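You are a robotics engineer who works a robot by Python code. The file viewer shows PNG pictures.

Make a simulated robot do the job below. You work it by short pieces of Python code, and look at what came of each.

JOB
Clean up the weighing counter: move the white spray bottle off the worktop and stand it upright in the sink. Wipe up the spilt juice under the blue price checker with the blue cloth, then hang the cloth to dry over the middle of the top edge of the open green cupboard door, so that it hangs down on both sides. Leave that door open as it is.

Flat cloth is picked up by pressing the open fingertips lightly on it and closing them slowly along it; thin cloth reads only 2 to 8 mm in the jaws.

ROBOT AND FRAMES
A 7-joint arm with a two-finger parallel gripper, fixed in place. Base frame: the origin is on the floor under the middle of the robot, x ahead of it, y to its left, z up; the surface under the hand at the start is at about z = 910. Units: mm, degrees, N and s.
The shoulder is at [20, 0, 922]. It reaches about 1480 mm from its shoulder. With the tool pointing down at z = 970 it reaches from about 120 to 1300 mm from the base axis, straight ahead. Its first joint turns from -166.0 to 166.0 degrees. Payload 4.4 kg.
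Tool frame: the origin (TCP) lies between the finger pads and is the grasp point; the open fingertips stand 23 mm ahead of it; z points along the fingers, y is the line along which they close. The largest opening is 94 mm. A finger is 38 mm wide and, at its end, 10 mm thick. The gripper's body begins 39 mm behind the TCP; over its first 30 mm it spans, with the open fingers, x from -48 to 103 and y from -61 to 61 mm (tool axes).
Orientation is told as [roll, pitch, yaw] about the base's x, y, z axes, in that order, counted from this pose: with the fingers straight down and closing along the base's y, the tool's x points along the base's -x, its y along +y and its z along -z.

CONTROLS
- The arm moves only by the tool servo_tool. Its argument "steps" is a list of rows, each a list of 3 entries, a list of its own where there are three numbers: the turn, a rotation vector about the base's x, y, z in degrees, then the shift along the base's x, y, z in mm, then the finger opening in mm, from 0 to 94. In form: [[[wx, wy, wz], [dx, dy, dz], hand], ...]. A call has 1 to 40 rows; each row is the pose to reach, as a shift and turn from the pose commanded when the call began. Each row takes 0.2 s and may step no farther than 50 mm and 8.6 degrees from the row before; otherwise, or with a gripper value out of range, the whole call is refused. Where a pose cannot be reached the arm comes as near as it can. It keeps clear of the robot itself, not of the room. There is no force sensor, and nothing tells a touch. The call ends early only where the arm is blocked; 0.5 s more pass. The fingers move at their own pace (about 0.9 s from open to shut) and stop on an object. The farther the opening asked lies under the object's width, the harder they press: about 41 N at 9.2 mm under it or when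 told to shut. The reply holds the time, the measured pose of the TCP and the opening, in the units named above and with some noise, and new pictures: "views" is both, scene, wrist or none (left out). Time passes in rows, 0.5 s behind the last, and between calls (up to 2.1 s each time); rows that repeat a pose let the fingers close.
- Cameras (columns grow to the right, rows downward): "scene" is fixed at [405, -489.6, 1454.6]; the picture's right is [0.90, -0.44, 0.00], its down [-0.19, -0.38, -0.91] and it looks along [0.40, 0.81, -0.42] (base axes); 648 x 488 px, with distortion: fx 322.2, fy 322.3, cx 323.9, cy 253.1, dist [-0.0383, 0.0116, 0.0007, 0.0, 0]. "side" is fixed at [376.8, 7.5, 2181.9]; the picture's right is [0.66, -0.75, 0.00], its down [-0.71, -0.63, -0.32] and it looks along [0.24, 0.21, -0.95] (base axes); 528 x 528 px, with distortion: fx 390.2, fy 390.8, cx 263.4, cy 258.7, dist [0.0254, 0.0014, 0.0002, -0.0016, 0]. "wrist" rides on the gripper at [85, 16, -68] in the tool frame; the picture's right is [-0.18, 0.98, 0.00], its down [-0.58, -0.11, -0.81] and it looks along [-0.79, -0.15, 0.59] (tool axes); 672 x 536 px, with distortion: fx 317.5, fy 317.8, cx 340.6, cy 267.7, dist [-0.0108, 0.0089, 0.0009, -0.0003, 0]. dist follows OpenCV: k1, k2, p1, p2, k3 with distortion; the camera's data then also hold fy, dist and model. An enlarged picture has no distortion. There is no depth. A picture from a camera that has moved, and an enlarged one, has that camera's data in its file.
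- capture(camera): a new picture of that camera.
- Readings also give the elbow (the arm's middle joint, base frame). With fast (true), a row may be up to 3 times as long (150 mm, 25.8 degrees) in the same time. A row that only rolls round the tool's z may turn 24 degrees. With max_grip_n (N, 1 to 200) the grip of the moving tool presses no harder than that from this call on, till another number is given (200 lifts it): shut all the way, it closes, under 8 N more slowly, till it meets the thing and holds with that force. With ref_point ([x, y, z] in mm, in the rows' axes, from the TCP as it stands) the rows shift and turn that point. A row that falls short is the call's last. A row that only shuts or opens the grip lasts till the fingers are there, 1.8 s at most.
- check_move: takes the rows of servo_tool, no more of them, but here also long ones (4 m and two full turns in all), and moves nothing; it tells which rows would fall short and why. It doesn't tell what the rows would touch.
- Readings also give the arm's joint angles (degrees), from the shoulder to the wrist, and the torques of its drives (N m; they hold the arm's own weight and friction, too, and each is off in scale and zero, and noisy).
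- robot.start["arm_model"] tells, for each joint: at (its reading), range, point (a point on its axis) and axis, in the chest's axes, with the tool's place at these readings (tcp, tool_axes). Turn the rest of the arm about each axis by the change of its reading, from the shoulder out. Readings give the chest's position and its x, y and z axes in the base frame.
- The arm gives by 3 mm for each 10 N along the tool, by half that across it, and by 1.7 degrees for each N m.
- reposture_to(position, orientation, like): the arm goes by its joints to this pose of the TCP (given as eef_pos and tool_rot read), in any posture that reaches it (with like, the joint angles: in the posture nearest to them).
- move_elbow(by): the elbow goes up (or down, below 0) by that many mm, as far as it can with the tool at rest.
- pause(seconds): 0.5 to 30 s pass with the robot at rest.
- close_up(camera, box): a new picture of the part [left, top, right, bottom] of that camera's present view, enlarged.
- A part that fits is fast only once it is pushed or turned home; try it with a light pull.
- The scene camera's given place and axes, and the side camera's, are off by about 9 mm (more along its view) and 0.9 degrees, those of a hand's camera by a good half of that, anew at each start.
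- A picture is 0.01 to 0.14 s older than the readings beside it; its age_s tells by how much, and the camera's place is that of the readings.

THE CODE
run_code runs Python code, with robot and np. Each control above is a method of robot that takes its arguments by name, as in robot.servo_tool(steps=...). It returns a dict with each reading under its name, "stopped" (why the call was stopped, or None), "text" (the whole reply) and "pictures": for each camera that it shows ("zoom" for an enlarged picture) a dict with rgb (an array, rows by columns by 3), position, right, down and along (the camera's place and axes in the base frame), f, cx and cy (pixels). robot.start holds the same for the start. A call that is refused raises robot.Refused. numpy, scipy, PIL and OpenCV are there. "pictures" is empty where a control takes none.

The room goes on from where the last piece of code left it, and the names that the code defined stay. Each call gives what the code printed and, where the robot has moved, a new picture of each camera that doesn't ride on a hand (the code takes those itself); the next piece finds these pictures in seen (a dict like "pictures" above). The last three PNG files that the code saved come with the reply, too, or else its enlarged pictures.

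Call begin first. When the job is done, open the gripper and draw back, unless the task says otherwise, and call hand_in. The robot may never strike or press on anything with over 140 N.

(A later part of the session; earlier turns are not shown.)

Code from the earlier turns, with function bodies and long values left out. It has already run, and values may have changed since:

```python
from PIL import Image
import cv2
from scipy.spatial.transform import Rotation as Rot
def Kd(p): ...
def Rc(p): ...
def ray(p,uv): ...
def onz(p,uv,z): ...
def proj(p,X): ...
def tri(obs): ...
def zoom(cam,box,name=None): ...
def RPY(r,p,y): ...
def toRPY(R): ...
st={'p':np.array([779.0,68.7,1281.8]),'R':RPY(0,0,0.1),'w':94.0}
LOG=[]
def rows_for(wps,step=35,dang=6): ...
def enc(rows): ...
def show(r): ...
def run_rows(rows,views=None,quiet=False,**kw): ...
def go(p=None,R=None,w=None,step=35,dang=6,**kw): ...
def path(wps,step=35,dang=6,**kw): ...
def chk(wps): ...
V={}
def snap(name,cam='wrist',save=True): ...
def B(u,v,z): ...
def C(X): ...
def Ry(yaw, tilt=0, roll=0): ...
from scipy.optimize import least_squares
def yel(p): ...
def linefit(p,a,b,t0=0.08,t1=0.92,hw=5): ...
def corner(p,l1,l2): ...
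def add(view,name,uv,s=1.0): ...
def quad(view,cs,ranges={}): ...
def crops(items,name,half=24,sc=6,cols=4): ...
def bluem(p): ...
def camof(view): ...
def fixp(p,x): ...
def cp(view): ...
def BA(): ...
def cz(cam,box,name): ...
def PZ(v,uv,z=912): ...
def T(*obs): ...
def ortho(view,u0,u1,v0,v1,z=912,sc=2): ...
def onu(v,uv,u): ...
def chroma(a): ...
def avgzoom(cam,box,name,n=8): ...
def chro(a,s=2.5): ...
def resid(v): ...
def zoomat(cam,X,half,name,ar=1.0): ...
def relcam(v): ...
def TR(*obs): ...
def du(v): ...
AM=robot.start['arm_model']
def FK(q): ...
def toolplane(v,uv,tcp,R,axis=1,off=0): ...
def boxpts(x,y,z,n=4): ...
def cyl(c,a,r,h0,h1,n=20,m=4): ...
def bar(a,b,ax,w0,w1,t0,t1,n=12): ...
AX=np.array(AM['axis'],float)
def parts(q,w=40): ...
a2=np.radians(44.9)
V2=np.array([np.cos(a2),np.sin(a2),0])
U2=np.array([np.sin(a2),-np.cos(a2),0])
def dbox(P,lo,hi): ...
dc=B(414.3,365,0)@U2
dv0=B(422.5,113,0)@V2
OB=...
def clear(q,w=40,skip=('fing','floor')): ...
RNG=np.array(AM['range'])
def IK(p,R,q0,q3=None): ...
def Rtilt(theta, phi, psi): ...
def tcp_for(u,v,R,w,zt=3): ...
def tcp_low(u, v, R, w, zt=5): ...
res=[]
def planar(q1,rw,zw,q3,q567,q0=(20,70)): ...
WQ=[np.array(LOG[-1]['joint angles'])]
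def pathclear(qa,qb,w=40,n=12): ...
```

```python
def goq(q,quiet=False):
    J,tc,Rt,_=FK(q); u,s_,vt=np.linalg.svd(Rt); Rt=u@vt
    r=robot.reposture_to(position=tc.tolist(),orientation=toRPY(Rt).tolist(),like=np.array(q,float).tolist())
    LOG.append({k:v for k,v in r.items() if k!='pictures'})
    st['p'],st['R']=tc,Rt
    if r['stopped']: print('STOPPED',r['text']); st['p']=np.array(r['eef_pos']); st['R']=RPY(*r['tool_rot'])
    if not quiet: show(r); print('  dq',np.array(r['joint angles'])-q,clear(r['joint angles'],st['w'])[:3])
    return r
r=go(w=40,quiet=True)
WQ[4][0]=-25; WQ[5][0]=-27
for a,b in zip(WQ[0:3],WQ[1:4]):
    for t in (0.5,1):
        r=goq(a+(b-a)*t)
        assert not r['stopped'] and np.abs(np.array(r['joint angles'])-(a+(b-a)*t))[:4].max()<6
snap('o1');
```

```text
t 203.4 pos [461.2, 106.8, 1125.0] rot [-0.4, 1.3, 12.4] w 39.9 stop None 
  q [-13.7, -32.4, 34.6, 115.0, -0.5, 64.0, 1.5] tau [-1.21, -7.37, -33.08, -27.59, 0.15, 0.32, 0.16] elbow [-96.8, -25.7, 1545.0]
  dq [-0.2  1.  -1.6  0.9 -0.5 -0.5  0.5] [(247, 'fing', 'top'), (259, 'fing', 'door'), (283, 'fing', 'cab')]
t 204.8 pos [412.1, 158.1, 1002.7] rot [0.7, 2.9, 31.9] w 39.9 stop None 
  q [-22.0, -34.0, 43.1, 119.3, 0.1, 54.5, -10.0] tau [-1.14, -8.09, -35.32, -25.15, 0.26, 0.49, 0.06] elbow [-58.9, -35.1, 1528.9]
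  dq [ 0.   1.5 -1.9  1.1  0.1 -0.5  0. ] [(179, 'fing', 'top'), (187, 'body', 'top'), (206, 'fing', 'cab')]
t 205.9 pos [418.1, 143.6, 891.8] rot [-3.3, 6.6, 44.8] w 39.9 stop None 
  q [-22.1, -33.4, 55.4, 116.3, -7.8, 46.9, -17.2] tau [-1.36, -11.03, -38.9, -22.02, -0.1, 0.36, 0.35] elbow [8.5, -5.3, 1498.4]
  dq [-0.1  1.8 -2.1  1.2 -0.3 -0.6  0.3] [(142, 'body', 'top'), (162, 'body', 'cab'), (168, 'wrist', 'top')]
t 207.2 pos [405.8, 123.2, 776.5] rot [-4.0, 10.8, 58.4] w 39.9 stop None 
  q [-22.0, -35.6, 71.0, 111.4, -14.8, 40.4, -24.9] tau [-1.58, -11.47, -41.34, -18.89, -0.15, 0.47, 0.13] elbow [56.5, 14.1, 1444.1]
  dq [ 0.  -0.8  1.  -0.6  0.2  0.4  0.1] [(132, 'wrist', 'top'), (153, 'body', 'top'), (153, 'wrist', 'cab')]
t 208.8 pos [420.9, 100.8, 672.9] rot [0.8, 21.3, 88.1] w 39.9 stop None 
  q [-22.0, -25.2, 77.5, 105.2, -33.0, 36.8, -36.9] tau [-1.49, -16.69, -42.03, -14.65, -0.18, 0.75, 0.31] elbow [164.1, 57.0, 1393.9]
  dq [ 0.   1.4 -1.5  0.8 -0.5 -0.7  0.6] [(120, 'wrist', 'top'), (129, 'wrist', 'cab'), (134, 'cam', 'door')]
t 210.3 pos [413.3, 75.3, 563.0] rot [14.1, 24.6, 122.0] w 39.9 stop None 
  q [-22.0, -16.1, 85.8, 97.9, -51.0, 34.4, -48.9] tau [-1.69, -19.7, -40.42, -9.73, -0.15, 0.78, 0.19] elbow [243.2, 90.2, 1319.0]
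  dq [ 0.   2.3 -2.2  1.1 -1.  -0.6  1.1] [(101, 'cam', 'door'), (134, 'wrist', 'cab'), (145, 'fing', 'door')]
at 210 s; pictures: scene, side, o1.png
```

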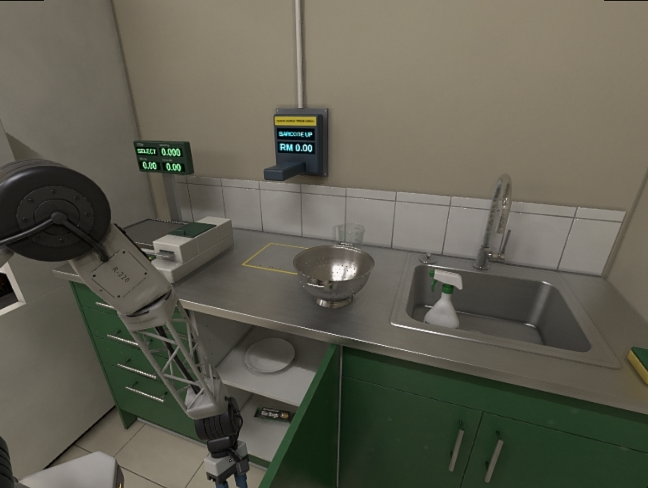

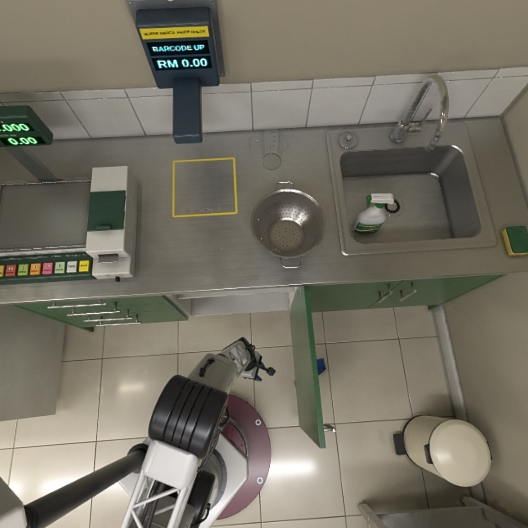

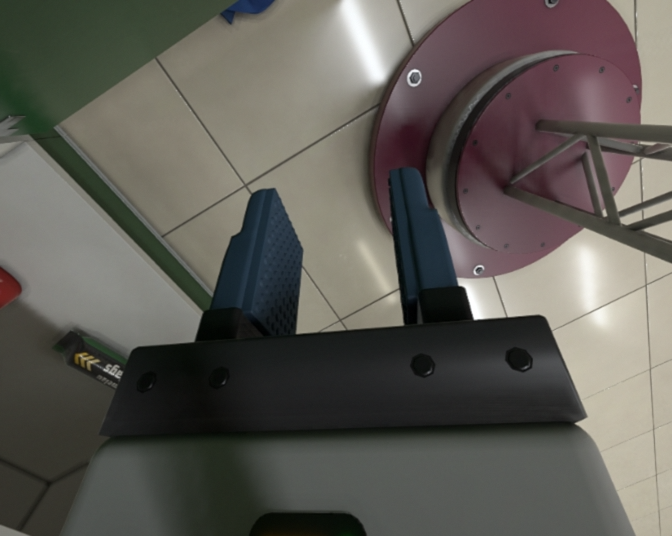

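```python
for a,b in zip(WQ[3:5],WQ[4:6]):
    for t in (0.5,1):
        r=goq(a+(b-a)*t)
        assert not r['stopped'] and np.abs(np.array(r['joint angles'])-(a+(b-a)*t))[:4].max()<6
    snap('o2' if b is WQ[4] else 'o3')
print(C(st['p']))
```

```text
t 212.6 pos [446.3, 70.4, 476.6] rot [31.8, 22.4, 160.0] w 39.9 stop None 
  q [-23.6, 0.6, 85.7, 89.2, -72.5, 39.4, -58.9] tau [-0.78, -26.35, -37.54, -6.41, 0.14, 1.27, 0.1] elbow [334.6, 137.8, 1233.7]
  dq [-0.1  4.1 -4.5  2.8 -2.5 -0.6  3.6] [(84, 'cam', 'door'), (112, 'wrist', 'cab'), (114, 'fore', 'cab')]
t 214.7 pos [464.0, 70.5, 374.2] rot [44.1, 10.6, -165.7] w 39.9 stop None 
  q [-25.1, 15.8, 87.0, 79.8, -92.6, 45.2, -71.2] tau [-1.59, -29.8, -31.66, -2.36, 0.8, 1.4, 0.32] elbow [390.6, 171.7, 1123.6]
  dq [-0.1  4.3 -5.5  3.7 -2.6  0.2  3.8] [(83, 'fore', 'top'), (98, 'fing', 'door'), (103, 'fore', 'cab')]
t 216.7 pos [501.2, 87.0, 288.4] rot [49.7, 4.8, -150.6] w 39.9 stop None 
  q [-26.0, 29.2, 86.1, 68.8, -101.0, 50.6, -78.4] tau [-0.68, -34.75, -26.95, -2.79, 0.14, 1.41, 0.33] elbow [425.2, 199.3, 1027.8]
  dq [ 0.   4.  -6.4  5.  -2.   0.6  3.1] [(43, 'fore', 'top'), (59, 'fore', 'cab'), (69, 'cam', 'cab')]
Traceback (most recent call last):
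  File "code43", line 5, in <module>
    assert not r['stopped'] and np.abs(np.array(r['joint angles'])-(a+(b-a)*t))[:4].max()<6
           ^^^^^^^^^^^^^^^^^^^^^^^^^^^^^^^^^^^^^^^^^^^^^^^^^^^^^^^^^^^^^^^^^^^^^^^^^^^^^^^^
AssertionError
at 217 s; pictures: scene, side, o2.png
```

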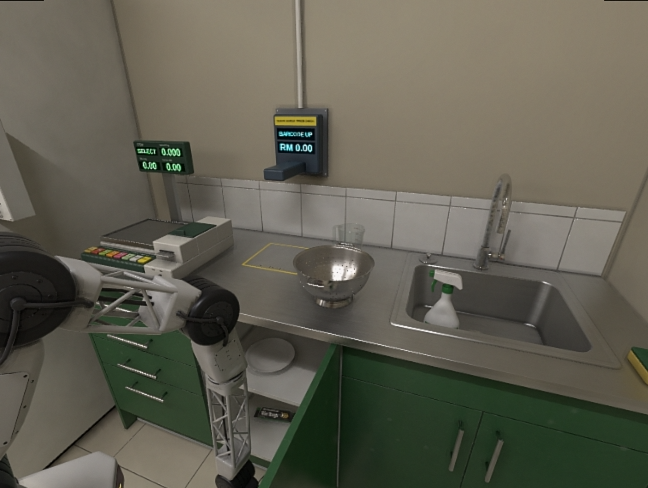

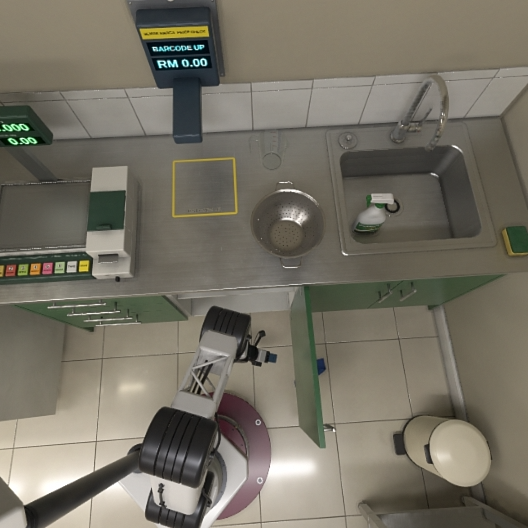

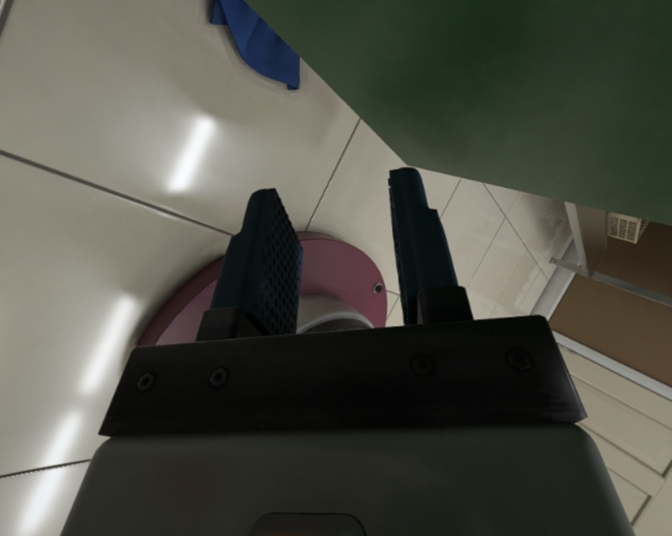

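```python
snap('o3')
qn=np.array(LOG[-1]['joint angles']); J,tc,Rt,_=FK(qn); print('elbow FK',J[3],'read',LOG[-1]['elbow'],'tcp',tc,LOG[-1]['eef_pos'])
res=[]
for (u,v) in [(440,330),(445,355),(455,375)]:
  for th in [58,63,68,73]:
    for phi in [0,-12,-24]:
      for psi,w in [(90,50)]:
        R=Rtilt(th,phi,psi); p=tcp_low(u,v,R,w); q,e=IK(p,R,[-5,62,85,30,-115,58,-90],85)
        c=clear(q,w); res.append((c[0][0],u,v,th,phi,psi,q,e,c[:5]))
res.sort(key=lambda x:-x[0])
for x in res[:16]: print(x[1:6],x[6],round(x[7],1),x[8])
```

```text
elbow FK [ 424.   197.1 1028.6] read [425.2, 199.3, 1027.8] tcp [502.7  86.2 288.8] [501.2, 87.0, 288.4]
(440, 330, 63, -24, 90) [  -6.9   64.5   85.    31.5 -102.6   63.2  -88.9] 0.0 [(14, 'body', 'floor'), (20, 'elbow', 'door'), (22, 'body', 'door'), (24, 'fore', 'door'), (29, 'l2', 'door')]
(445, 355, 63, -12, 90) [  -6.9   64.4   85.    32.4 -115.    63.8  -88.1] 0.0 [(14, 'body', 'floor'), (20, 'elbow', 'door'), (24, 'body', 'door'), (24, 'fore', 'door'), (29, 'l2', 'door')]
(445, 355, 63, -24, 90) [  -8.1   64.8   85.    29.1 -100.3   62.8  -91.3] 0.0 [(14, 'body', 'floor'), (19, 'body', 'door'), (28, 'elbow', 'door'), (31, 'fore', 'door'), (34, 'cam', 'door')]
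(455, 375, 63, -12, 90) [  -7.3   64.6   85.    30.2 -113.6   62.9  -90.2] 0.0 [(14, 'body', 'floor'), (19, 'body', 'door'), (23, 'elbow', 'door'), (28, 'fore', 'door'), (32, 'l2', 'door')]
(455, 375, 63, -24, 90) [ -8.5  65.1  85.   26.6 -98.8  62.4 -93.7] 0.0 [(14, 'body', 'floor'), (18, 'body', 'door'), (29, 'fore', 'door'), (31, 'elbow', 'door'), (31, 'wrist', 'door')]
(445, 355, 58, -24, 90) [  -6.9   62.9   85.    31.2 -101.6   57.8  -91. ] 0.0 [(12, 'body', 'door'), (17, 'elbow', 'door'), (20, 'body', 'floor'), (20, 'fore', 'door'), (26, 'cam', 'door')]
(455, 375, 58, -12, 90) [  -6.1   62.8   85.    32.  -114.8   57.9  -90.2] 0.0 [(12, 'body', 'door'), (12, 'elbow', 'door'), (16, 'fore', 'door'), (20, 'body', 'floor'), (22, 'l2', 'door')]
(455, 375, 58, -24, 90) [ -7.3  63.3  85.   28.7 -99.9  57.4 -93.5] 0.0 [(12, 'body', 'door'), (17, 'wrist', 'door'), (19, 'fore', 'door'), (20, 'body', 'floor'), (20, 'elbow', 'door')]
(440, 330, 63, -12, 90) [  -5.5   64.4   85.    34.7 -117.2   64.8  -86. ] 0.0 [(11, 'elbow', 'door'), (14, 'body', 'floor'), (15, 'fore', 'door'), (20, 'l2', 'door'), (27, 'body', 'door')]
(455, 375, 63, 0, 90) [  -5.2   64.4   85.    33.1 -128.7   64.6  -87.8] 0.0 [(10, 'elbow', 'door'), (13, 'fore', 'door'), (14, 'body', 'floor'), (18, 'l2', 'door'), (23, 'body', 'door')]
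(440, 330, 58, -24, 90) [  -5.6   62.7   85.    33.6 -104.2   58.3  -88.5] 0.0 [(9, 'elbow', 'door'), (12, 'fore', 'door'), (13, 'body', 'door'), (18, 'l2', 'door'), (20, 'body', 'floor')]
(440, 330, 68, -12, 90) [  -6.7   66.3   85.    32.6 -115.6   69.6  -86.3] 0.0 [(9, 'body', 'floor'), (22, 'elbow', 'door'), (26, 'fore', 'door'), (30, 'l2', 'door'), (35, 'body', 'door')]
(440, 330, 68, -24, 90) [  -8.1   66.5   85.    29.2 -101.2   68.1  -89.3] 0.0 [(9, 'body', 'floor'), (31, 'body', 'door'), (31, 'elbow', 'door'), (36, 'fore', 'door'), (39, 'l2', 'door')]
(445, 355, 58, -12, 90) [  -5.6   62.6   85.    34.3 -116.4   58.8  -88. ] 0.0 [(9, 'elbow', 'door'), (13, 'fore', 'door'), (14, 'body', 'door'), (18, 'l2', 'door'), (20, 'body', 'floor')]
(445, 355, 68, 0, 90) [  -5.7   66.3   85.    33.3 -128.6   70.8  -86.1] 0.0 [(9, 'body', 'floor'), (16, 'elbow', 'door'), (20, 'fore', 'door'), (24, 'l2', 'door'), (35, 'body', 'door')]
(445, 355, 68, -12, 90) [  -8.    66.4   85.    30.3 -113.6   68.7  -88.3] 0.0 [(9, 'body', 'floor'), (31, 'elbow', 'door'), (34, 'body', 'door'), (36, 'fore', 'door'), (39, 'l2', 'door')]
at 217 s; pictures: o3.png
```

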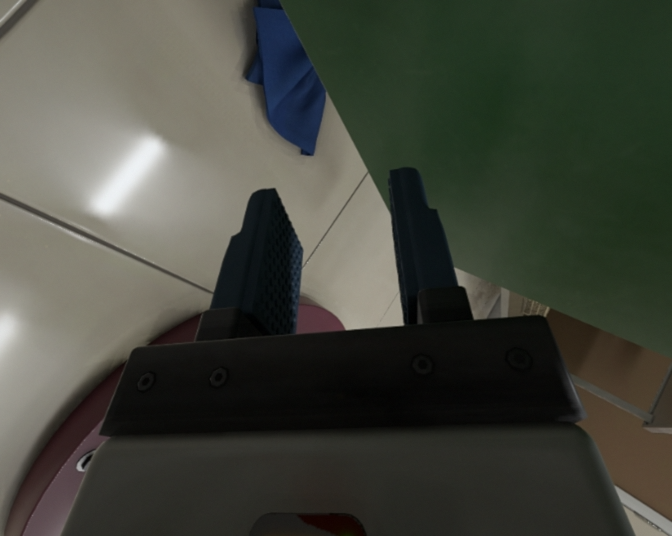

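```python
Rf=Rtilt(64,-22,90)
def simpath(wps,w=None,q3=None,verbose=True,step=25):
    rows=rows_for(wps,step,5); q=np.array(LOG[-1]['joint angles']); q3=min(q[2],85) if q3 is None else q3; best={}
    for p,R,ww in rows:
        q,e=IK(p,R,q,q3)
        for d,k,o in clear(q,ww)[:7]: best[(k,o)]=min(best.get((k,o),1e9),d)
        if e>1: print('unreach',e,C(p))
    print('end q',q,sorted([(d,*k) for k,d in best.items()])[:6]); return min(best.values())
wps=[(tcp_low(335,380,Rf,50,170),Rf,50),(tcp_low(335,380,Rf,50,60),Rf,50)]
m=simpath(wps); chk(wps)
if m>25:
    for wp in wps:
        r=path([wp],step=15,dang=4); print(clear(r['joint angles'],50)[:4])
    snap('o4')
```

```text
end q [-21.4  57.6  85.   41.2 -91.5  64.  -85.8] [(31, 'fore', 'top'), (34, 'fing', 'door'), (46, 'elbow', 'top'), (46, 'fore', 'cab'), (60, 'l2', 'top'), (61, 'elbow', 'cab')]
every row is in reach
t 219.1 pos [506.7, 19.8, 211.1] rot [64.2, -0.1, -159.1] w 49.9 stop None 
  q [-21.4, 47.6, 78.1, 61.9, -93.1, 64.3, -81.6] tau [-1.96, -37.54, -21.12, -0.73, 0.19, 1.77, 0.37] elbow [480.3, 179.0, 912.7]
[(5, 'fore', 'top'), (21, 'elbow', 'top'), (22, 'fore', 'cab'), (33, 'fing', 'door')]
t 221.1 pos [505.9, 18.2, 103.3] rot [64.2, -0.1, -159.1] w 49.9 stop None 
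  q [-21.3, 61.5, 75.2, 50.8, -93.1, 64.4, -81.8] tau [-1.18, -37.81, -16.49, -0.2, 0.27, 1.59, 0.28] elbow [478.1, 178.1, 802.3]
[(20, 'fore', 'cab'), (30, 'l2', 'top'), (35, 'elbow', 'cab'), (43, 'l2', 'cab')]
at 221 s; pictures: scene, side, o4.png
```

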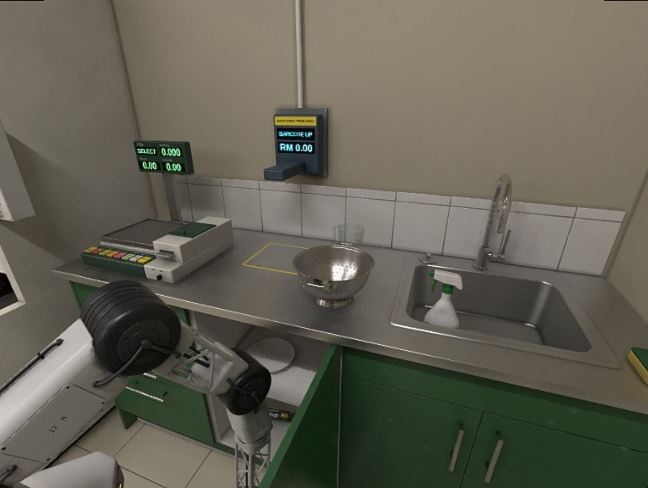

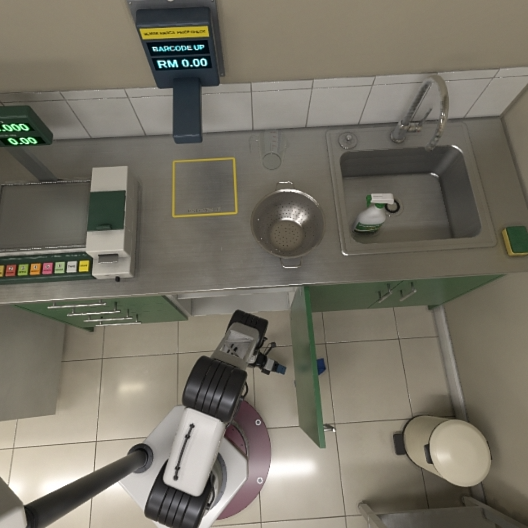

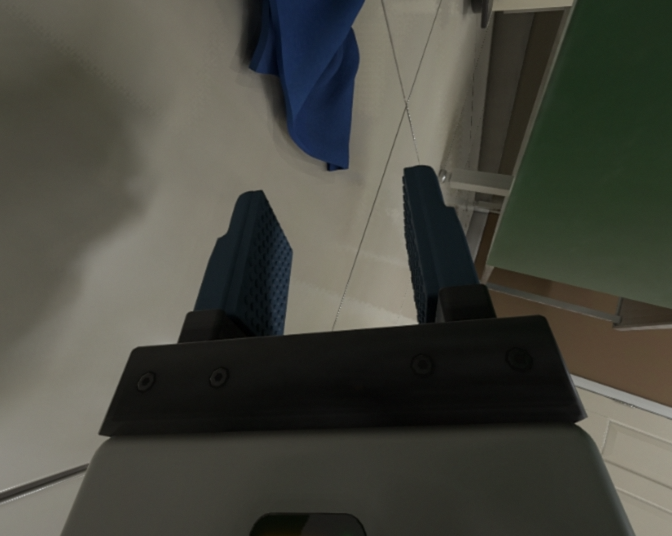

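```python
def tuck(p=None,R=None,q3=90):
    p=st['p'] if p is None else p; R=st['R'] if R is None else R
    q,e=IK(p,R,LOG[-1]['joint angles'],q3)
    r=robot.reposture_to(position=p.tolist(),orientation=toRPY(R).tolist(),like=q.tolist())
    LOG.append({k:v for k,v in r.items() if k!='pictures'}); st['p'],st['R']=p.copy(),R.copy()
    show(r); print(clear(r['joint angles'],st['w'])[:5]); return r
print('door bottom',onu('o4',(487,267),414.2),onu('o4',(573,0),410.5),onu('o3',(281,0),404),onu('o2',(408,165),414.2))
r=tuck(q3=93)
snap('o5',save=False); cz('wrist',[220,0,420,180],'o5z')
Image.fromarray(cv2.resize(V['o3']['rgb'][0:180,200:400],None,fx=4,fy=4,interpolation=cv2.INTER_CUBIC)).save('c.png')
```

```text
door bottom [414.2 100.7 154.3] [410.5 406.1 151. ] [404.  446.3 152. ] [414.2 114.5 156.6]
t 222.1 pos [504.6, 19.0, 101.2] rot [64.1, -0.1, -159.1] w 49.9 stop None 
  q [-21.4, 57.5, 85.6, 40.4, -91.1, 64.1, -86.2] tau [-1.53, -37.77, -16.44, -2.45, 0.02, 1.69, 0.28] elbow [440.4, 163.8, 803.9]
[(47, 'fing', 'door'), (60, 'fore', 'cab'), (64, 'l2', 'top'), (67, 'cam', 'door'), (68, 'body', 'floor')]
at 222 s; pictures: scene, side, o5z.png, c.png
```

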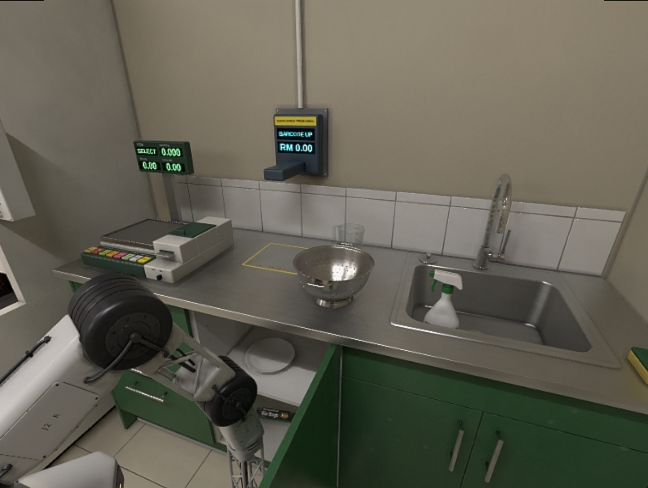

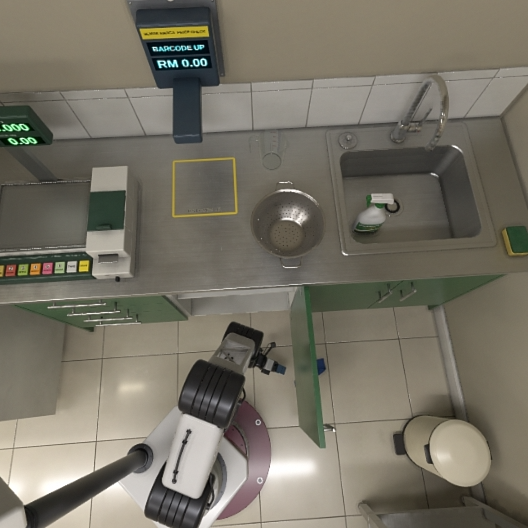

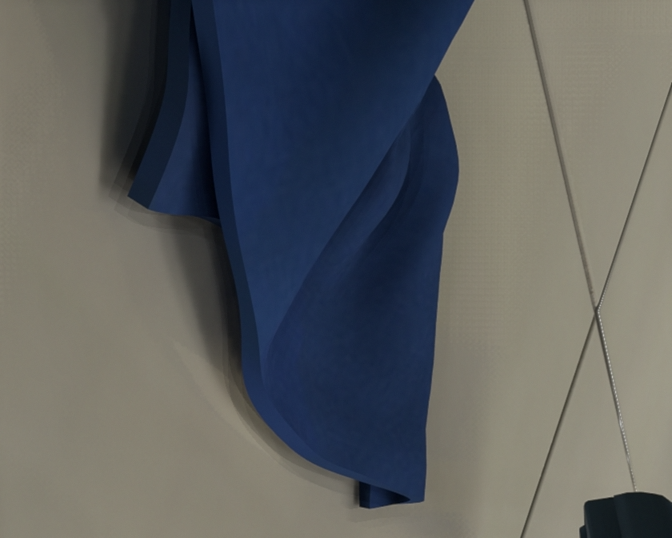

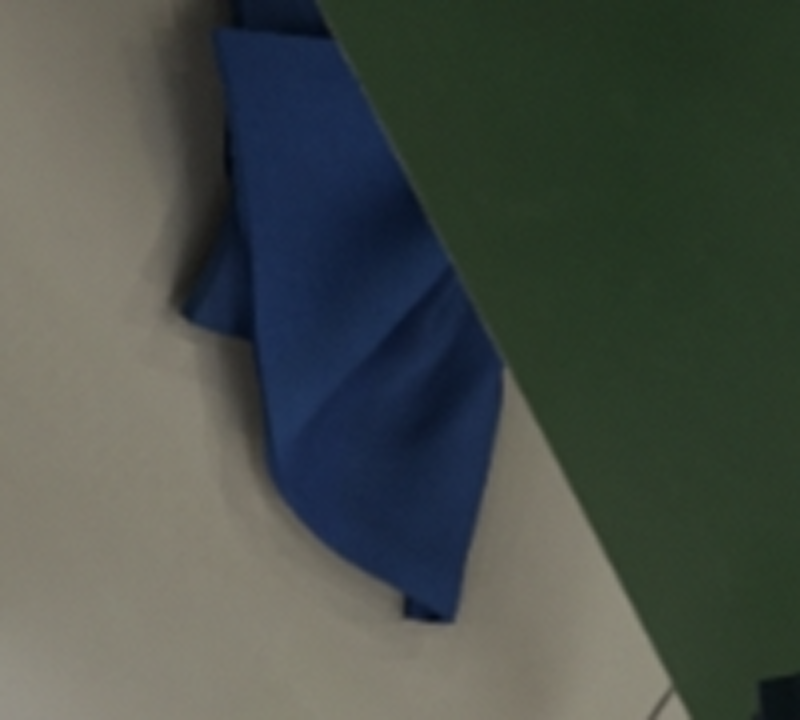

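```python
OB['door'][0][2]=150
def c2o3(x,y): return (200+(x+.5)/4-.5,(y+.5)/4-.5)
print('top corner',T(('m1z',(370,379)),('o3',c2o3(218,32))))
print('low corner',T(('o5z',(150,209)),('o3',c2o3(188,318)),('m2z',(381,265))))
print('near corner',T(('o5z',(424,501)),('o3',c2o3(453,621)),('m1z',(395,124))))
print('edge',T(('o5z',(262,385)),('o3',c2o3(283,470)),('m2z',(338,240))))
for th,ph,w,(u,v) in [(64,-22,40,(445,345)),(66,-20,45,(445,345)),(68,-20,50,(445,345)),(66,-20,45,(440,335))]:
    R=Rtilt(th,ph,90)
    for zt in (32,6):
        q,e=IK(tcp_low(u,v,R,w,zt),R,LOG[-1]['joint angles'],84); print(th,ph,w,u,v,zt,clear(q,w)[:5])
```

```text
top corner (array([466.3, 410. ,  20.4]), [1.5, 1.5])
low corner (array([423.4, 368.7,   8.5]), [2.1, 0.9, 2.8])
near corner (array([437.3, 238.2,  15.1]), [1.0, 2.3, 1.9])
edge (array([418.8, 320.4,   8.7]), [0.4, 1.1, 0.7])
64 -22 40 445 345 32 [(2, 'body', 'door'), (7, 'cam', 'door'), (19, 'elbow', 'door'), (24, 'fore', 'door'), (30, 'l2', 'door')]
64 -22 40 445 345 6 [(10, 'body', 'floor'), (22, 'body', 'door'), (25, 'elbow', 'door'), (30, 'fore', 'door'), (33, 'cam', 'door')]
66 -20 45 445 345 32 [(1, 'body', 'door'), (8, 'cam', 'door'), (20, 'elbow', 'door'), (25, 'fore', 'door'), (31, 'l2', 'door')]
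66 -20 45 445 345 6 [(10, 'body', 'floor'), (24, 'body', 'door'), (27, 'elbow', 'door'), (32, 'fore', 'door'), (34, 'cam', 'door')]
68 -20 50 445 345 32 [(2, 'body', 'door'), (9, 'cam', 'door'), (23, 'elbow', 'door'), (28, 'fore', 'door'), (29, 'fing', 'door')]
68 -20 50 445 345 6 [(10, 'body', 'floor'), (25, 'body', 'door'), (30, 'elbow', 'door'), (35, 'cam', 'door'), (35, 'fore', 'door')]
66 -20 45 440 335 32 [(3, 'body', 'door'), (8, 'cam', 'door'), (19, 'elbow', 'door'), (24, 'fore', 'door'), (30, 'l2', 'door')]
66 -20 45 440 335 6 [(10, 'body', 'floor'), (25, 'elbow', 'door'), (26, 'body', 'door'), (30, 'fore', 'door'), (34, 'cam', 'door')]
at 222 s; pictures: none, as the robot has not moved
```

```python
Rf=Rtilt(66,-20,90); wf=42
r=path([(tcp_low(345,375,Rf,wf,22),Rf,wf)],step=10); print(clear(r['joint angles'],wf)[:4])
r=tuck(q3=93)
r=path([(tcp_low(400,355,Rf,wf,21),Rf,wf)],step=8); print(clear(r['joint angles'],wf)[:5])
snap('p1'); cz('side',[220,290,350,420],'p1s');
```

```text
t 224.2 pos [505.9, 11.3, 59.7] rot [66.3, -0.2, -157.2] w 42.0 stop None 
  q [-20.8, 65.1, 81.3, 38.0, -94.0, 66.5, -85.2] tau [-1.38, -37.58, -13.58, -1.92, 0.31, 1.77, 0.27] elbow [445.1, 160.0, 755.3]
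[(23, 'body', 'floor'), (58, 'fore', 'cab'), (71, 'l2', 'cab'), (71, 'wrist', 'floor')]
t 224.8 pos [506.2, 11.4, 60.0] rot [66.2, -0.2, -157.3] w 42.0 stop None 
  q [-20.8, 63.8, 85.3, 33.7, -93.2, 66.4, -87.1] tau [-1.87, -36.9, -14.18, -1.98, 0.24, 1.53, 0.29] elbow [425.8, 154.9, 757.7]
[(24, 'body', 'floor'), (73, 'wrist', 'floor'), (75, 'body', 'door'), (75, 'cam', 'door'), (75, 'fore', 'cab')]
t 226.8 pos [530.0, -41.7, 58.2] rot [66.3, -0.2, -157.2] w 42.0 stop None 
  q [-13.4, 65.0, 82.0, 36.6, -100.9, 66.9, -86.3] tau [-2.14, -38.19, -14.34, -2.1, 0.18, 1.71, 0.34] elbow [455.1, 103.5, 754.7]
[(22, 'body', 'floor'), (30, 'body', 'door'), (38, 'cam', 'door'), (55, 'elbow', 'door'), (55, 'fing', 'door')]
at 227 s; pictures: scene, side, p1.png, p1s.png
```

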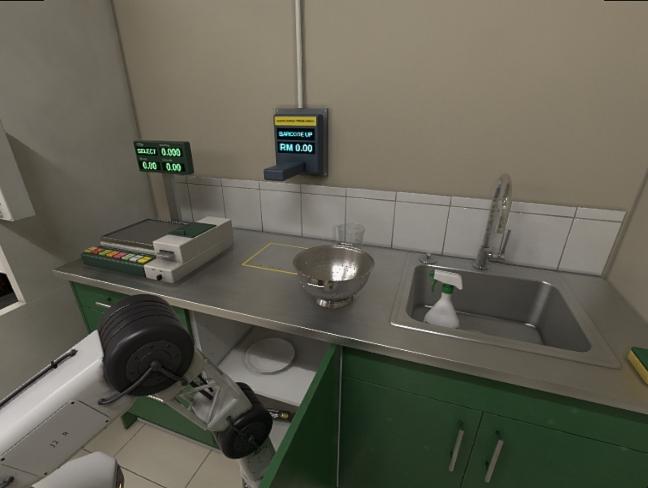

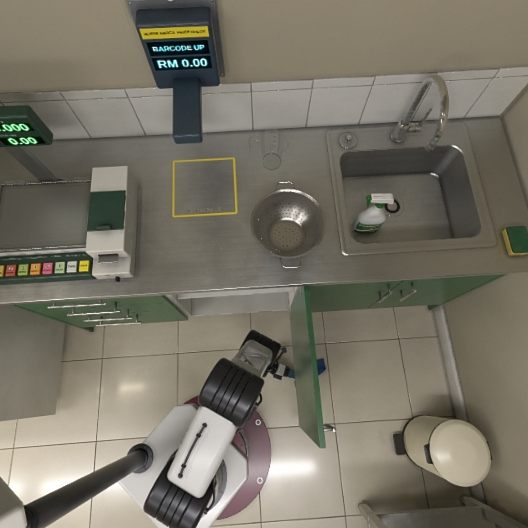

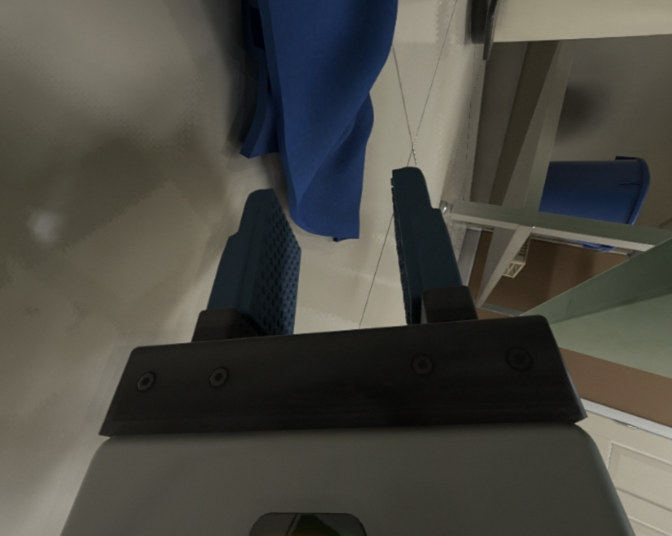

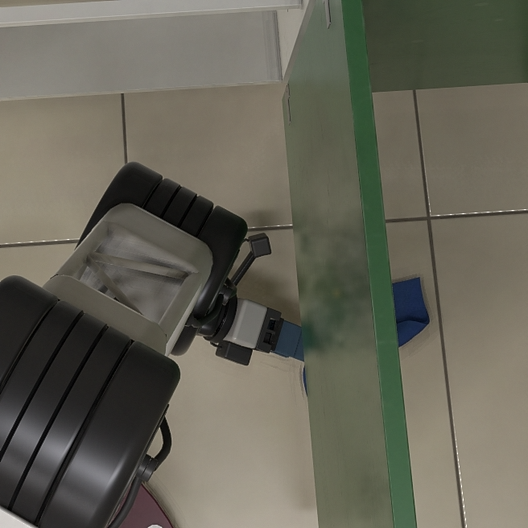

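```python
r=tuck(q3=93)
r=path([(tcp_low(425,345,Rf,wf,21),Rf,wf),(tcp_low(442,337,Rf,wf,19),Rf,wf)],step=14); print(clear(r['joint angles'],wf)[:5])
snap('p2')
r=tuck(q3=93); base=np.array(r['joint torques'])
for zt in [14,10,8,6,4,2]:
    r=go(tcp_low(442,337,Rf,wf,zt),step=6,quiet=True); tq=np.array(r['joint torques'])
    print(zt,np.array(r['eef_pos'])-st['p'],r['tool_rot'],(tq-base)[1:6],r['joint angles'][2],clear(r['joint angles'],wf)[:3])
    if tq[5]-base[5]<-0.55: break
snap('p3');
```

```text
t 227.4 pos [530.2, -41.6, 58.4] rot [66.2, -0.2, -157.2] w 42.0 stop None 
  q [-13.4, 64.5, 83.4, 35.1, -100.7, 66.8, -86.9] tau [-0.75, -37.1, -14.03, -2.64, 0.12, 1.71, 0.36] elbow [451.3, 104.2, 761.1]
[(23, 'body', 'floor'), (29, 'body', 'door'), (37, 'cam', 'door'), (54, 'fing', 'door'), (58, 'elbow', 'door')]
t 228.6 pos [545.4, -85.8, 57.4] rot [66.3, -0.2, -157.2] w 42.0 stop None 
  q [-7.8, 64.9, 82.8, 34.9, -106.1, 67.0, -87.4] tau [-2.34, -38.56, -13.9, -3.44, 0.15, 1.67, 0.38] elbow [460.4, 61.4, 755.3]
[(16, 'body', 'door'), (19, 'elbow', 'door'), (21, 'body', 'floor'), (23, 'cam', 'door'), (24, 'fore', 'door')]
t 229.2 pos [543.9, -85.9, 56.0] rot [66.3, -0.2, -157.2] w 42.0 stop None 
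  q [-7.8, 65.1, 82.7, 34.9, -106.1, 67.0, -87.3] tau [-0.68, -38.25, -14.27, -3.97, 0.04, 1.69, 0.32] elbow [461.5, 60.3, 752.4]
[(17, 'body', 'door'), (19, 'elbow', 'door'), (20, 'body', 'floor'), (24, 'cam', 'door'), (24, 'fore', 'door')]
14 [ 0.3 -0.3  0.8] [66.3, -0.2, -157.2] [ 0.1  0.9  0.4  0.  -0.1] 82.3 [(17, 'body', 'floor'), (20, 'body', 'door'), (20, 'elbow', 'door')]
10 [-0.4 -1.4  0.3] [66.3, -0.2, -157.2] [-0.7  0.2  0.1  0.1  0.1] 82.0 [(12, 'body', 'floor'), (19, 'elbow', 'door'), (24, 'body', 'door')]
8 [-0.3 -1.1 -0.1] [66.3, -0.2, -157.2] [ 0.4  1.4  1.1  0.1 -0.1] 81.9 [(10, 'body', 'floor'), (19, 'elbow', 'door'), (24, 'fore', 'door')]
6 [ 1.  -1.5  2. ] [66.3, -0.1, -157.2] [ 1.2  0.9  0.6  0.2 -0.3] 81.7 [(9, 'body', 'floor'), (19, 'elbow', 'door'), (24, 'fore', 'door')]
4 [ 0.4 -0.1 -0.2] [66.4, 0.0, -157.1] [ 0.6  0.7  1.6  0.  -1. ] 81.6 [(7, 'body', 'floor'), (19, 'elbow', 'door'), (24, 'fore', 'door')]
at 232 s; pictures: scene, side, p2.png, p3.png
```

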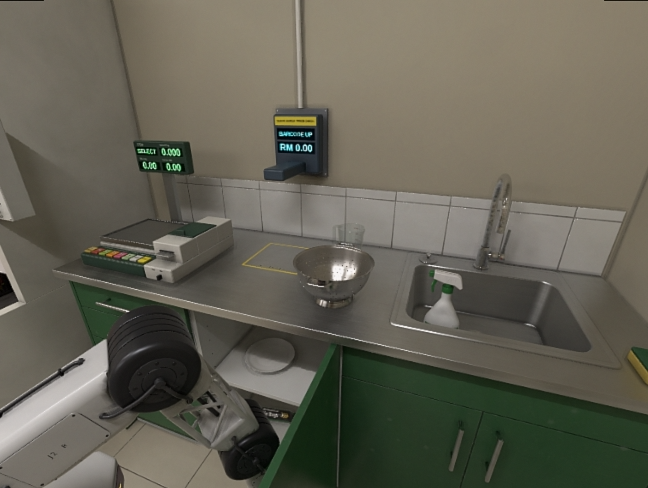

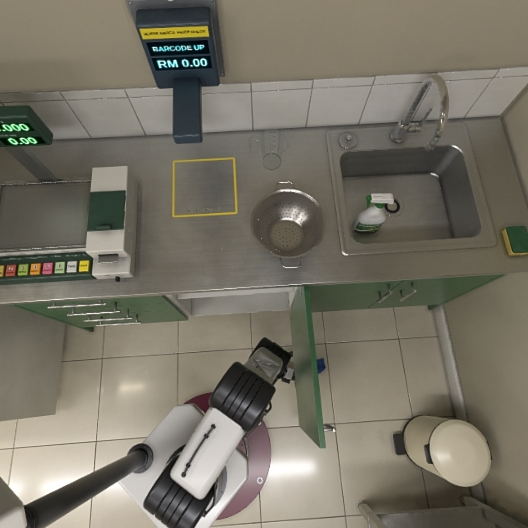

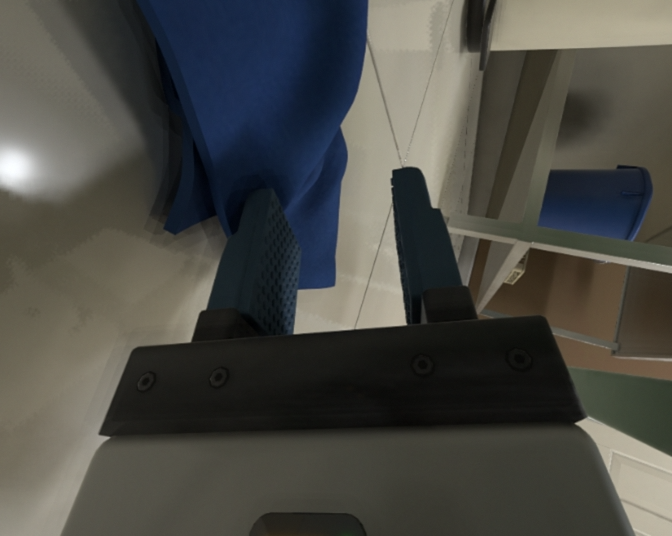

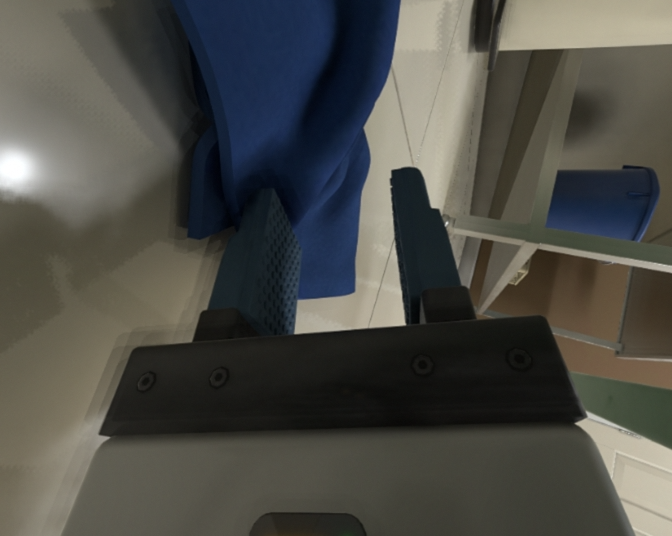

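```python
r=go(tcp_low(402,342,Rf,wf,4),step=5); print((np.array(r['joint torques'])-base)[1:6],clear(r['joint angles'],wf)[:4])
snap('p4'); cz('side',[220,290,350,420],'p1s');
```

```text
t 234.0 pos [521.6, -54.1, 42.2] rot [66.6, 0.2, -157.2] w 41.5 stop None 
  q [-12.3, 66.8, 82.8, 33.9, -102.0, 67.3, -86.0] tau [-2.37, -34.42, -10.0, -1.18, 0.31, 0.25, 0.28] elbow [448.9, 94.5, 741.3]
[ 3.8  4.3  2.8  0.3 -1.4] [(7, 'body', 'floor'), (42, 'body', 'door'), (50, 'cam', 'door'), (53, 'elbow', 'door')]
at 234 s; pictures: scene, side, p4.png, p1s.png
```

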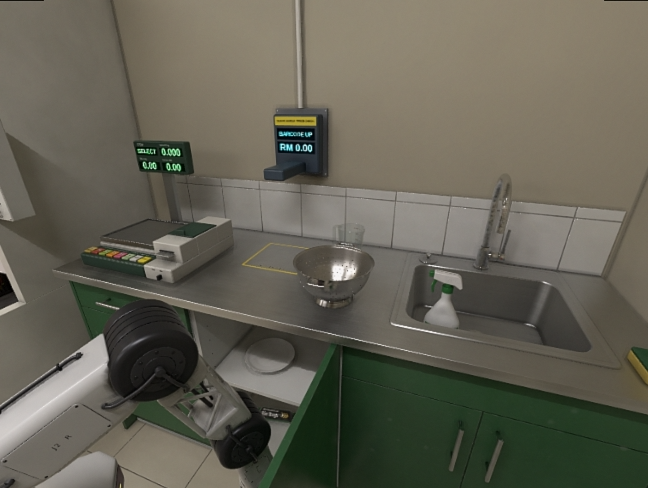

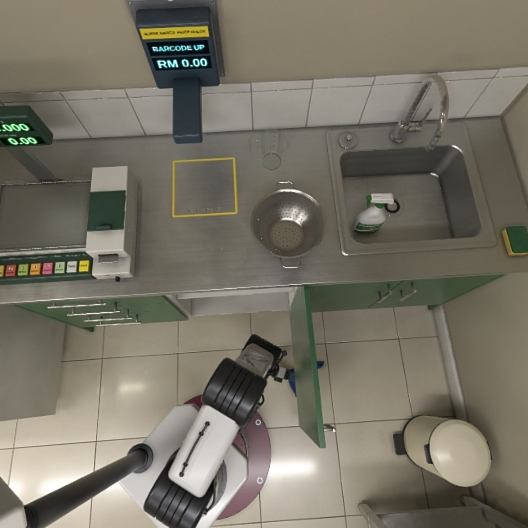

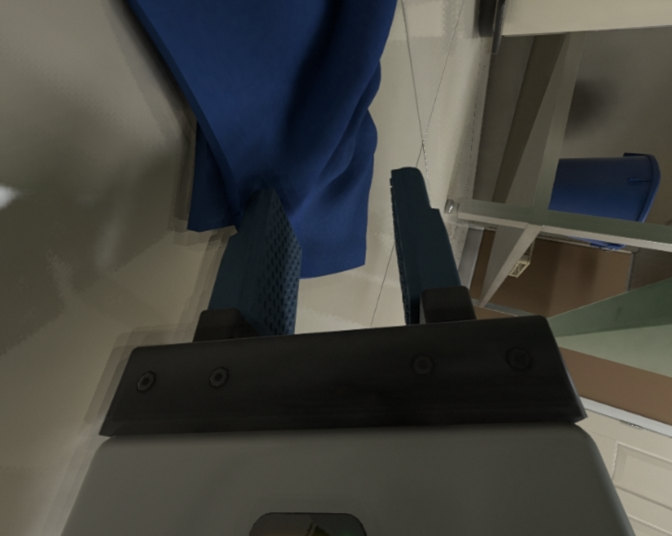

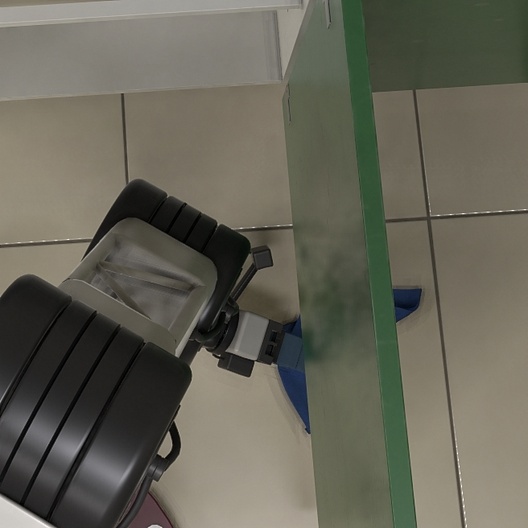

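```python
wps=[(tcp_low(320,355,Rf,wf,4.5),Rf,wf),(tcp_low(235,360,Rf,wf,4.5),Rf,wf)]
m=simpath(wps,q3=78)
for wp in wps:
    r=path([wp],step=9); print((np.array(r['joint torques'])-base)[1:6],clear(r['joint angles'],wf)[:4])
snap('p5'); cz('side',[200,290,330,420],'p1s');
```

```text
end q [-34.3  68.4  78.   42.8 -82.9  64.5 -79.9] [(6, 'body', 'floor'), (24, 'fore', 'cab'), (40, 'l2', 'cab'), (47, 'elbow', 'cab'), (52, 'wrist', 'floor'), (54, 'body', 'door')]
t 236.4 pos [474.7, 15.9, 44.4] rot [66.5, 0.2, -157.2] w 41.4 stop None 
  q [-22.7, 66.6, 83.6, 35.3, -92.5, 66.7, -83.9] tau [-2.44, -33.4, -10.17, -0.75, 0.34, 0.22, 0.2] elbow [424.1, 167.3, 741.0]
[ 4.9  4.1  3.2  0.3 -1.5] [(7, 'body', 'floor'), (53, 'wrist', 'floor'), (68, 'cam', 'floor'), (69, 'fore', 'cab')]
t 238.7 pos [420.8, 81.8, 44.5] rot [66.5, 0.2, -157.2] w 41.6 stop None 
  q [-34.3, 66.5, 83.8, 36.6, -81.6, 65.3, -82.5] tau [-1.56, -34.64, -10.34, -0.3, 0.25, 0.75, 0.22] elbow [379.6, 240.9, 740.3]
[ 3.6  3.9  3.7  0.2 -0.9] [(7, 'body', 'floor'), (49, 'fore', 'cab'), (53, 'wrist', 'floor'), (61, 'l2', 'cab')]
at 239 s; pictures: scene, side, p5.png, p1s.png
```

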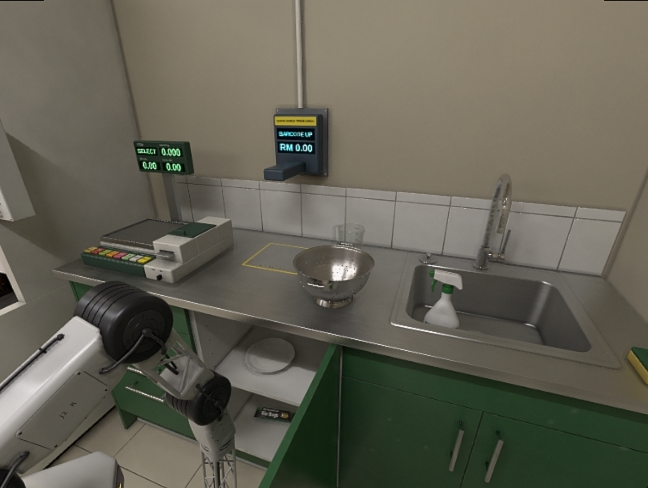

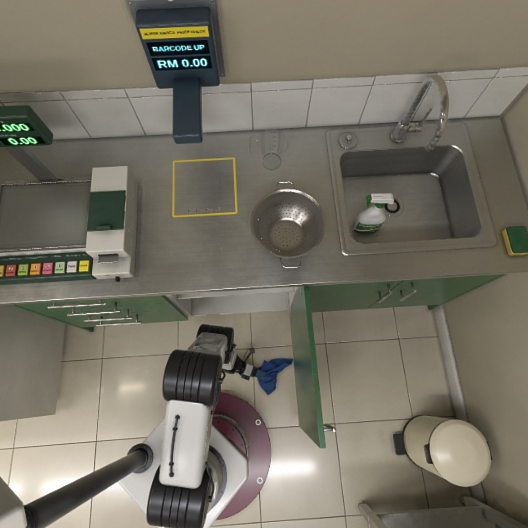

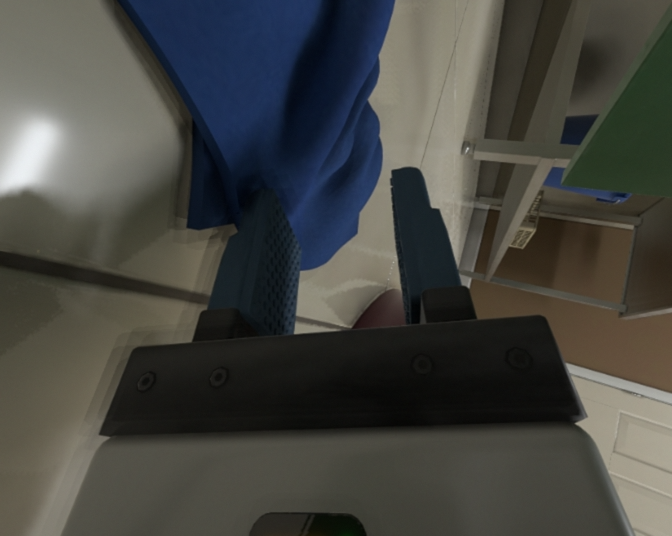

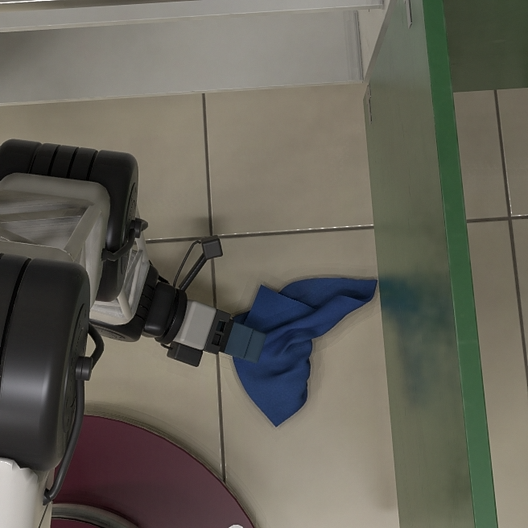

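```python
r=go(tcp_low(235,360,Rf,wf,45),step=15)
q0=np.array(r['joint angles'])
W=[q0]
for a in [(-26,440,235,84,(-82,40,-60)),(-18,440,300,85,(-50,15,-15)),(-16,440,345,85,(0,12,20))]:
    q,e=planar(*a,q0=(60,40)); W.append(q); J,tc,Rt,_=FK(q); print(q,round(e,1),'tcp',C(tc),'dir',C(Rt[:,2]*100),'cam dir',C(Rt[:,0]*100))
ok=True
for a,b in zip(W[:-1],W[1:]):
    c=pathclear(a,b); print(c); ok&=c[0][0]>25
if ok:
    for q in W[1:]:
        r=goq(q); assert not r['stopped']
    snap('q1')
```

```text
t 239.8 pos [420.8, 81.7, 83.6] rot [66.1, 0.0, -157.0] w 42.1 stop None 
  q [-34.3, 61.6, 83.0, 44.0, -82.5, 64.7, -80.7] tau [-0.98, -35.88, -11.47, 0.57, 0.36, 1.85, 0.15] elbow [393.7, 255.0, 780.5]
[-26.   51.3  84.   53.3 -82.   40.  -60. ] 0.0 tcp [234.2 350.8 103.3] dir [ 54.9 -38.  -74.4] cam dir [72.5 66.  19.8]
[-18.   42.8  85.   60.9 -50.   15.  -15. ] 0.0 tcp [200.1 331.6 135.4] dir [  4.9 -36.5 -93. ] cam dir [ 64.7 -69.8  30.8]
[-16.   37.3  85.   66.2   0.   12.   20. ] 0.0 tcp [176.5 334.3 179.2] dir [-15.9 -31.2 -93.7] cam dir [-70.4 -62.9  32.9]
[(26, 'fore', 'top'), (28, 'fore', 'cab'), (36, 'l2', 'top'), (38, 'elbow', 'top')]
[(22, 'fore', 'top'), (31, 'fore', 'cab'), (38, 'elbow', 'top'), (49, 'elbow', 'cab')]
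[(43, 'fore', 'top'), (56, 'elbow', 'top'), (61, 'fore', 'cab'), (76, 'elbow', 'cab')]
at 240 s; pictures: scene, side
```

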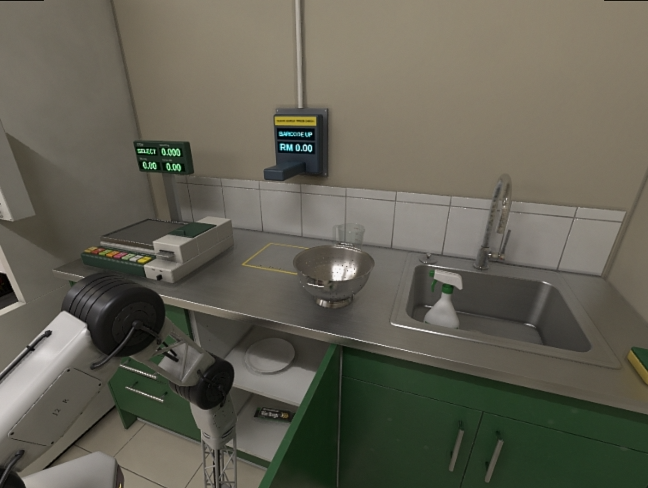

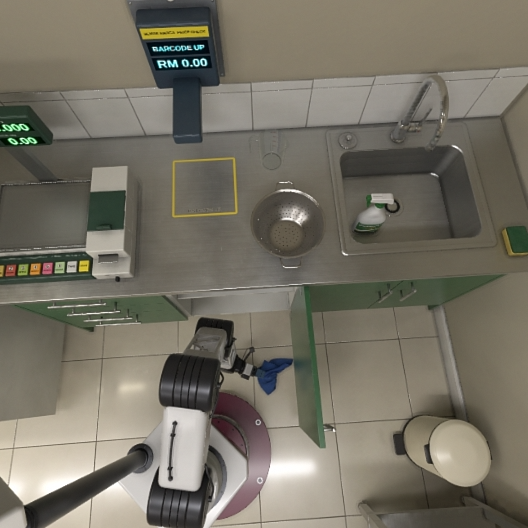

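```python
W=[q0]
for a in [(-21,440,190,85,(-85,55,-75)),(-16,435,255,85,(-75,30,-45)),(-15,440,310,85,(-40,12,-5)),(-15,445,345,85,(0,10,20))]:
    q,e=planar(*a,q0=(60,40)); W.append(q); J,tc,Rt,_=FK(q); print(q,round(e,1),'tcp',C(tc),'dir',C(Rt[:,2]*100),'cam dir',C(Rt[:,0]*100))
ok=True
for a,b in zip(W[:-1],W[1:]):
    c=pathclear(a,b); print(c); ok&=c[0][0]>28
if ok:
    for q in W[1:]:
        r=goq(q); assert not r['stopped']
    snap('q1')
```

```text
[-21.   56.3  85.   46.2 -85.   55.  -75. ] 0.0 tcp [295.6 327.2  91. ] dir [ 70.2 -44.1 -55.9] cam dir [57.8 81.1  8.6]
[-16.   48.4  85.   55.6 -75.   30.  -45. ] 0.0 tcp [257.3 304.8 107.2] dir [ 31.1 -45.3 -83.5] cam dir [95.  15.9 26.7]
[-15.   41.6  85.   62.1 -40.   12.   -5. ] 0.0 tcp [206.6 327.3 143.1] dir [ -2.5 -33.2 -94.3] cam dir [ 30.6 -90.   30.9]
[-15.   37.2  85.   65.8   0.   10.   20. ] 0.0 tcp [187.8 342.1 176.7] dir [-14.5 -27.3 -95.1] cam dir [-72.2 -62.8  29.1]
[(31, 'fore', 'cab'), (47, 'l2', 'top'), (48, 'body', 'floor'), (49, 'l2', 'cab')]
[(50, 'fore', 'top'), (56, 'fore', 'cab'), (57, 'cam', 'door'), (61, 'elbow', 'top')]
[(51, 'fore', 'top'), (62, 'cam', 'door'), (64, 'elbow', 'door'), (64, 'elbow', 'top')]
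[(56, 'fore', 'top'), (65, 'elbow', 'door'), (66, 'elbow', 'top'), (71, 'fore', 'door')]
t 241.6 pos [442.1, 7.3, 91.1] rot [55.9, 4.9, -172.6] w 42.1 stop None 
  q [-21.0, 56.9, 83.8, 47.2, -85.1, 55.0, -74.6] tau [-1.56, -35.27, -14.26, -0.38, 0.33, 1.75, 0.24] elbow [448.2, 163.0, 814.6]
  dq [ 0.   0.6 -1.2  1.  -0.1  0.   0.4] [(52, 'fore', 'cab'), (57, 'l2', 'top'), (64, 'body', 'floor')]
t 243.3 pos [398.2, 19.6, 107.4] rot [29.9, 15.6, 142.5] w 42.1 stop None 
  q [-16.0, 48.1, 85.6, 54.9, -74.6, 30.2, -45.5] tau [-0.7, -34.5, -16.47, 0.86, 0.17, 1.21, 0.19] elbow [463.2, 125.1, 880.1]
  dq [ 0.  -0.3  0.6 -0.7  0.4  0.2 -0.5] [(54, 'fore', 'top'), (61, 'cam', 'door'), (66, 'elbow', 'top')]
t 245.1 pos [380.4, 72.8, 142.7] rot [7.4, 18.0, 62.0] w 42.1 stop None 
  q [-15.0, 41.4, 85.4, 61.7, -39.7, 12.2, -5.4] tau [-0.81, -34.2, -18.91, 0.24, 0.28, 0.72, 0.35] elbow [469.9, 117.4, 935.2]
  dq [ 0.  -0.2  0.4 -0.4  0.3  0.2 -0.4] [(58, 'fore', 'top'), (66, 'elbow', 'door'), (68, 'elbow', 'top')]
t 247.0 pos [380.4, 96.2, 176.8] rot [-6.2, 16.7, -6.2] w 42.1 stop None 
  q [-15.0, 38.1, 83.6, 66.9, 0.2, 9.3, 20.1] tau [-0.37, -34.48, -21.35, 0.79, -0.04, 0.92, 0.5] elbow [472.6, 121.5, 965.8]
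  dq [ 0.   0.9 -1.4  1.1  0.2 -0.7  0.1] [(58, 'fore', 'top'), (72, 'elbow', 'top'), (72, 'fore', 'door')]
at 247 s; pictures: scene, side, q1.png
```

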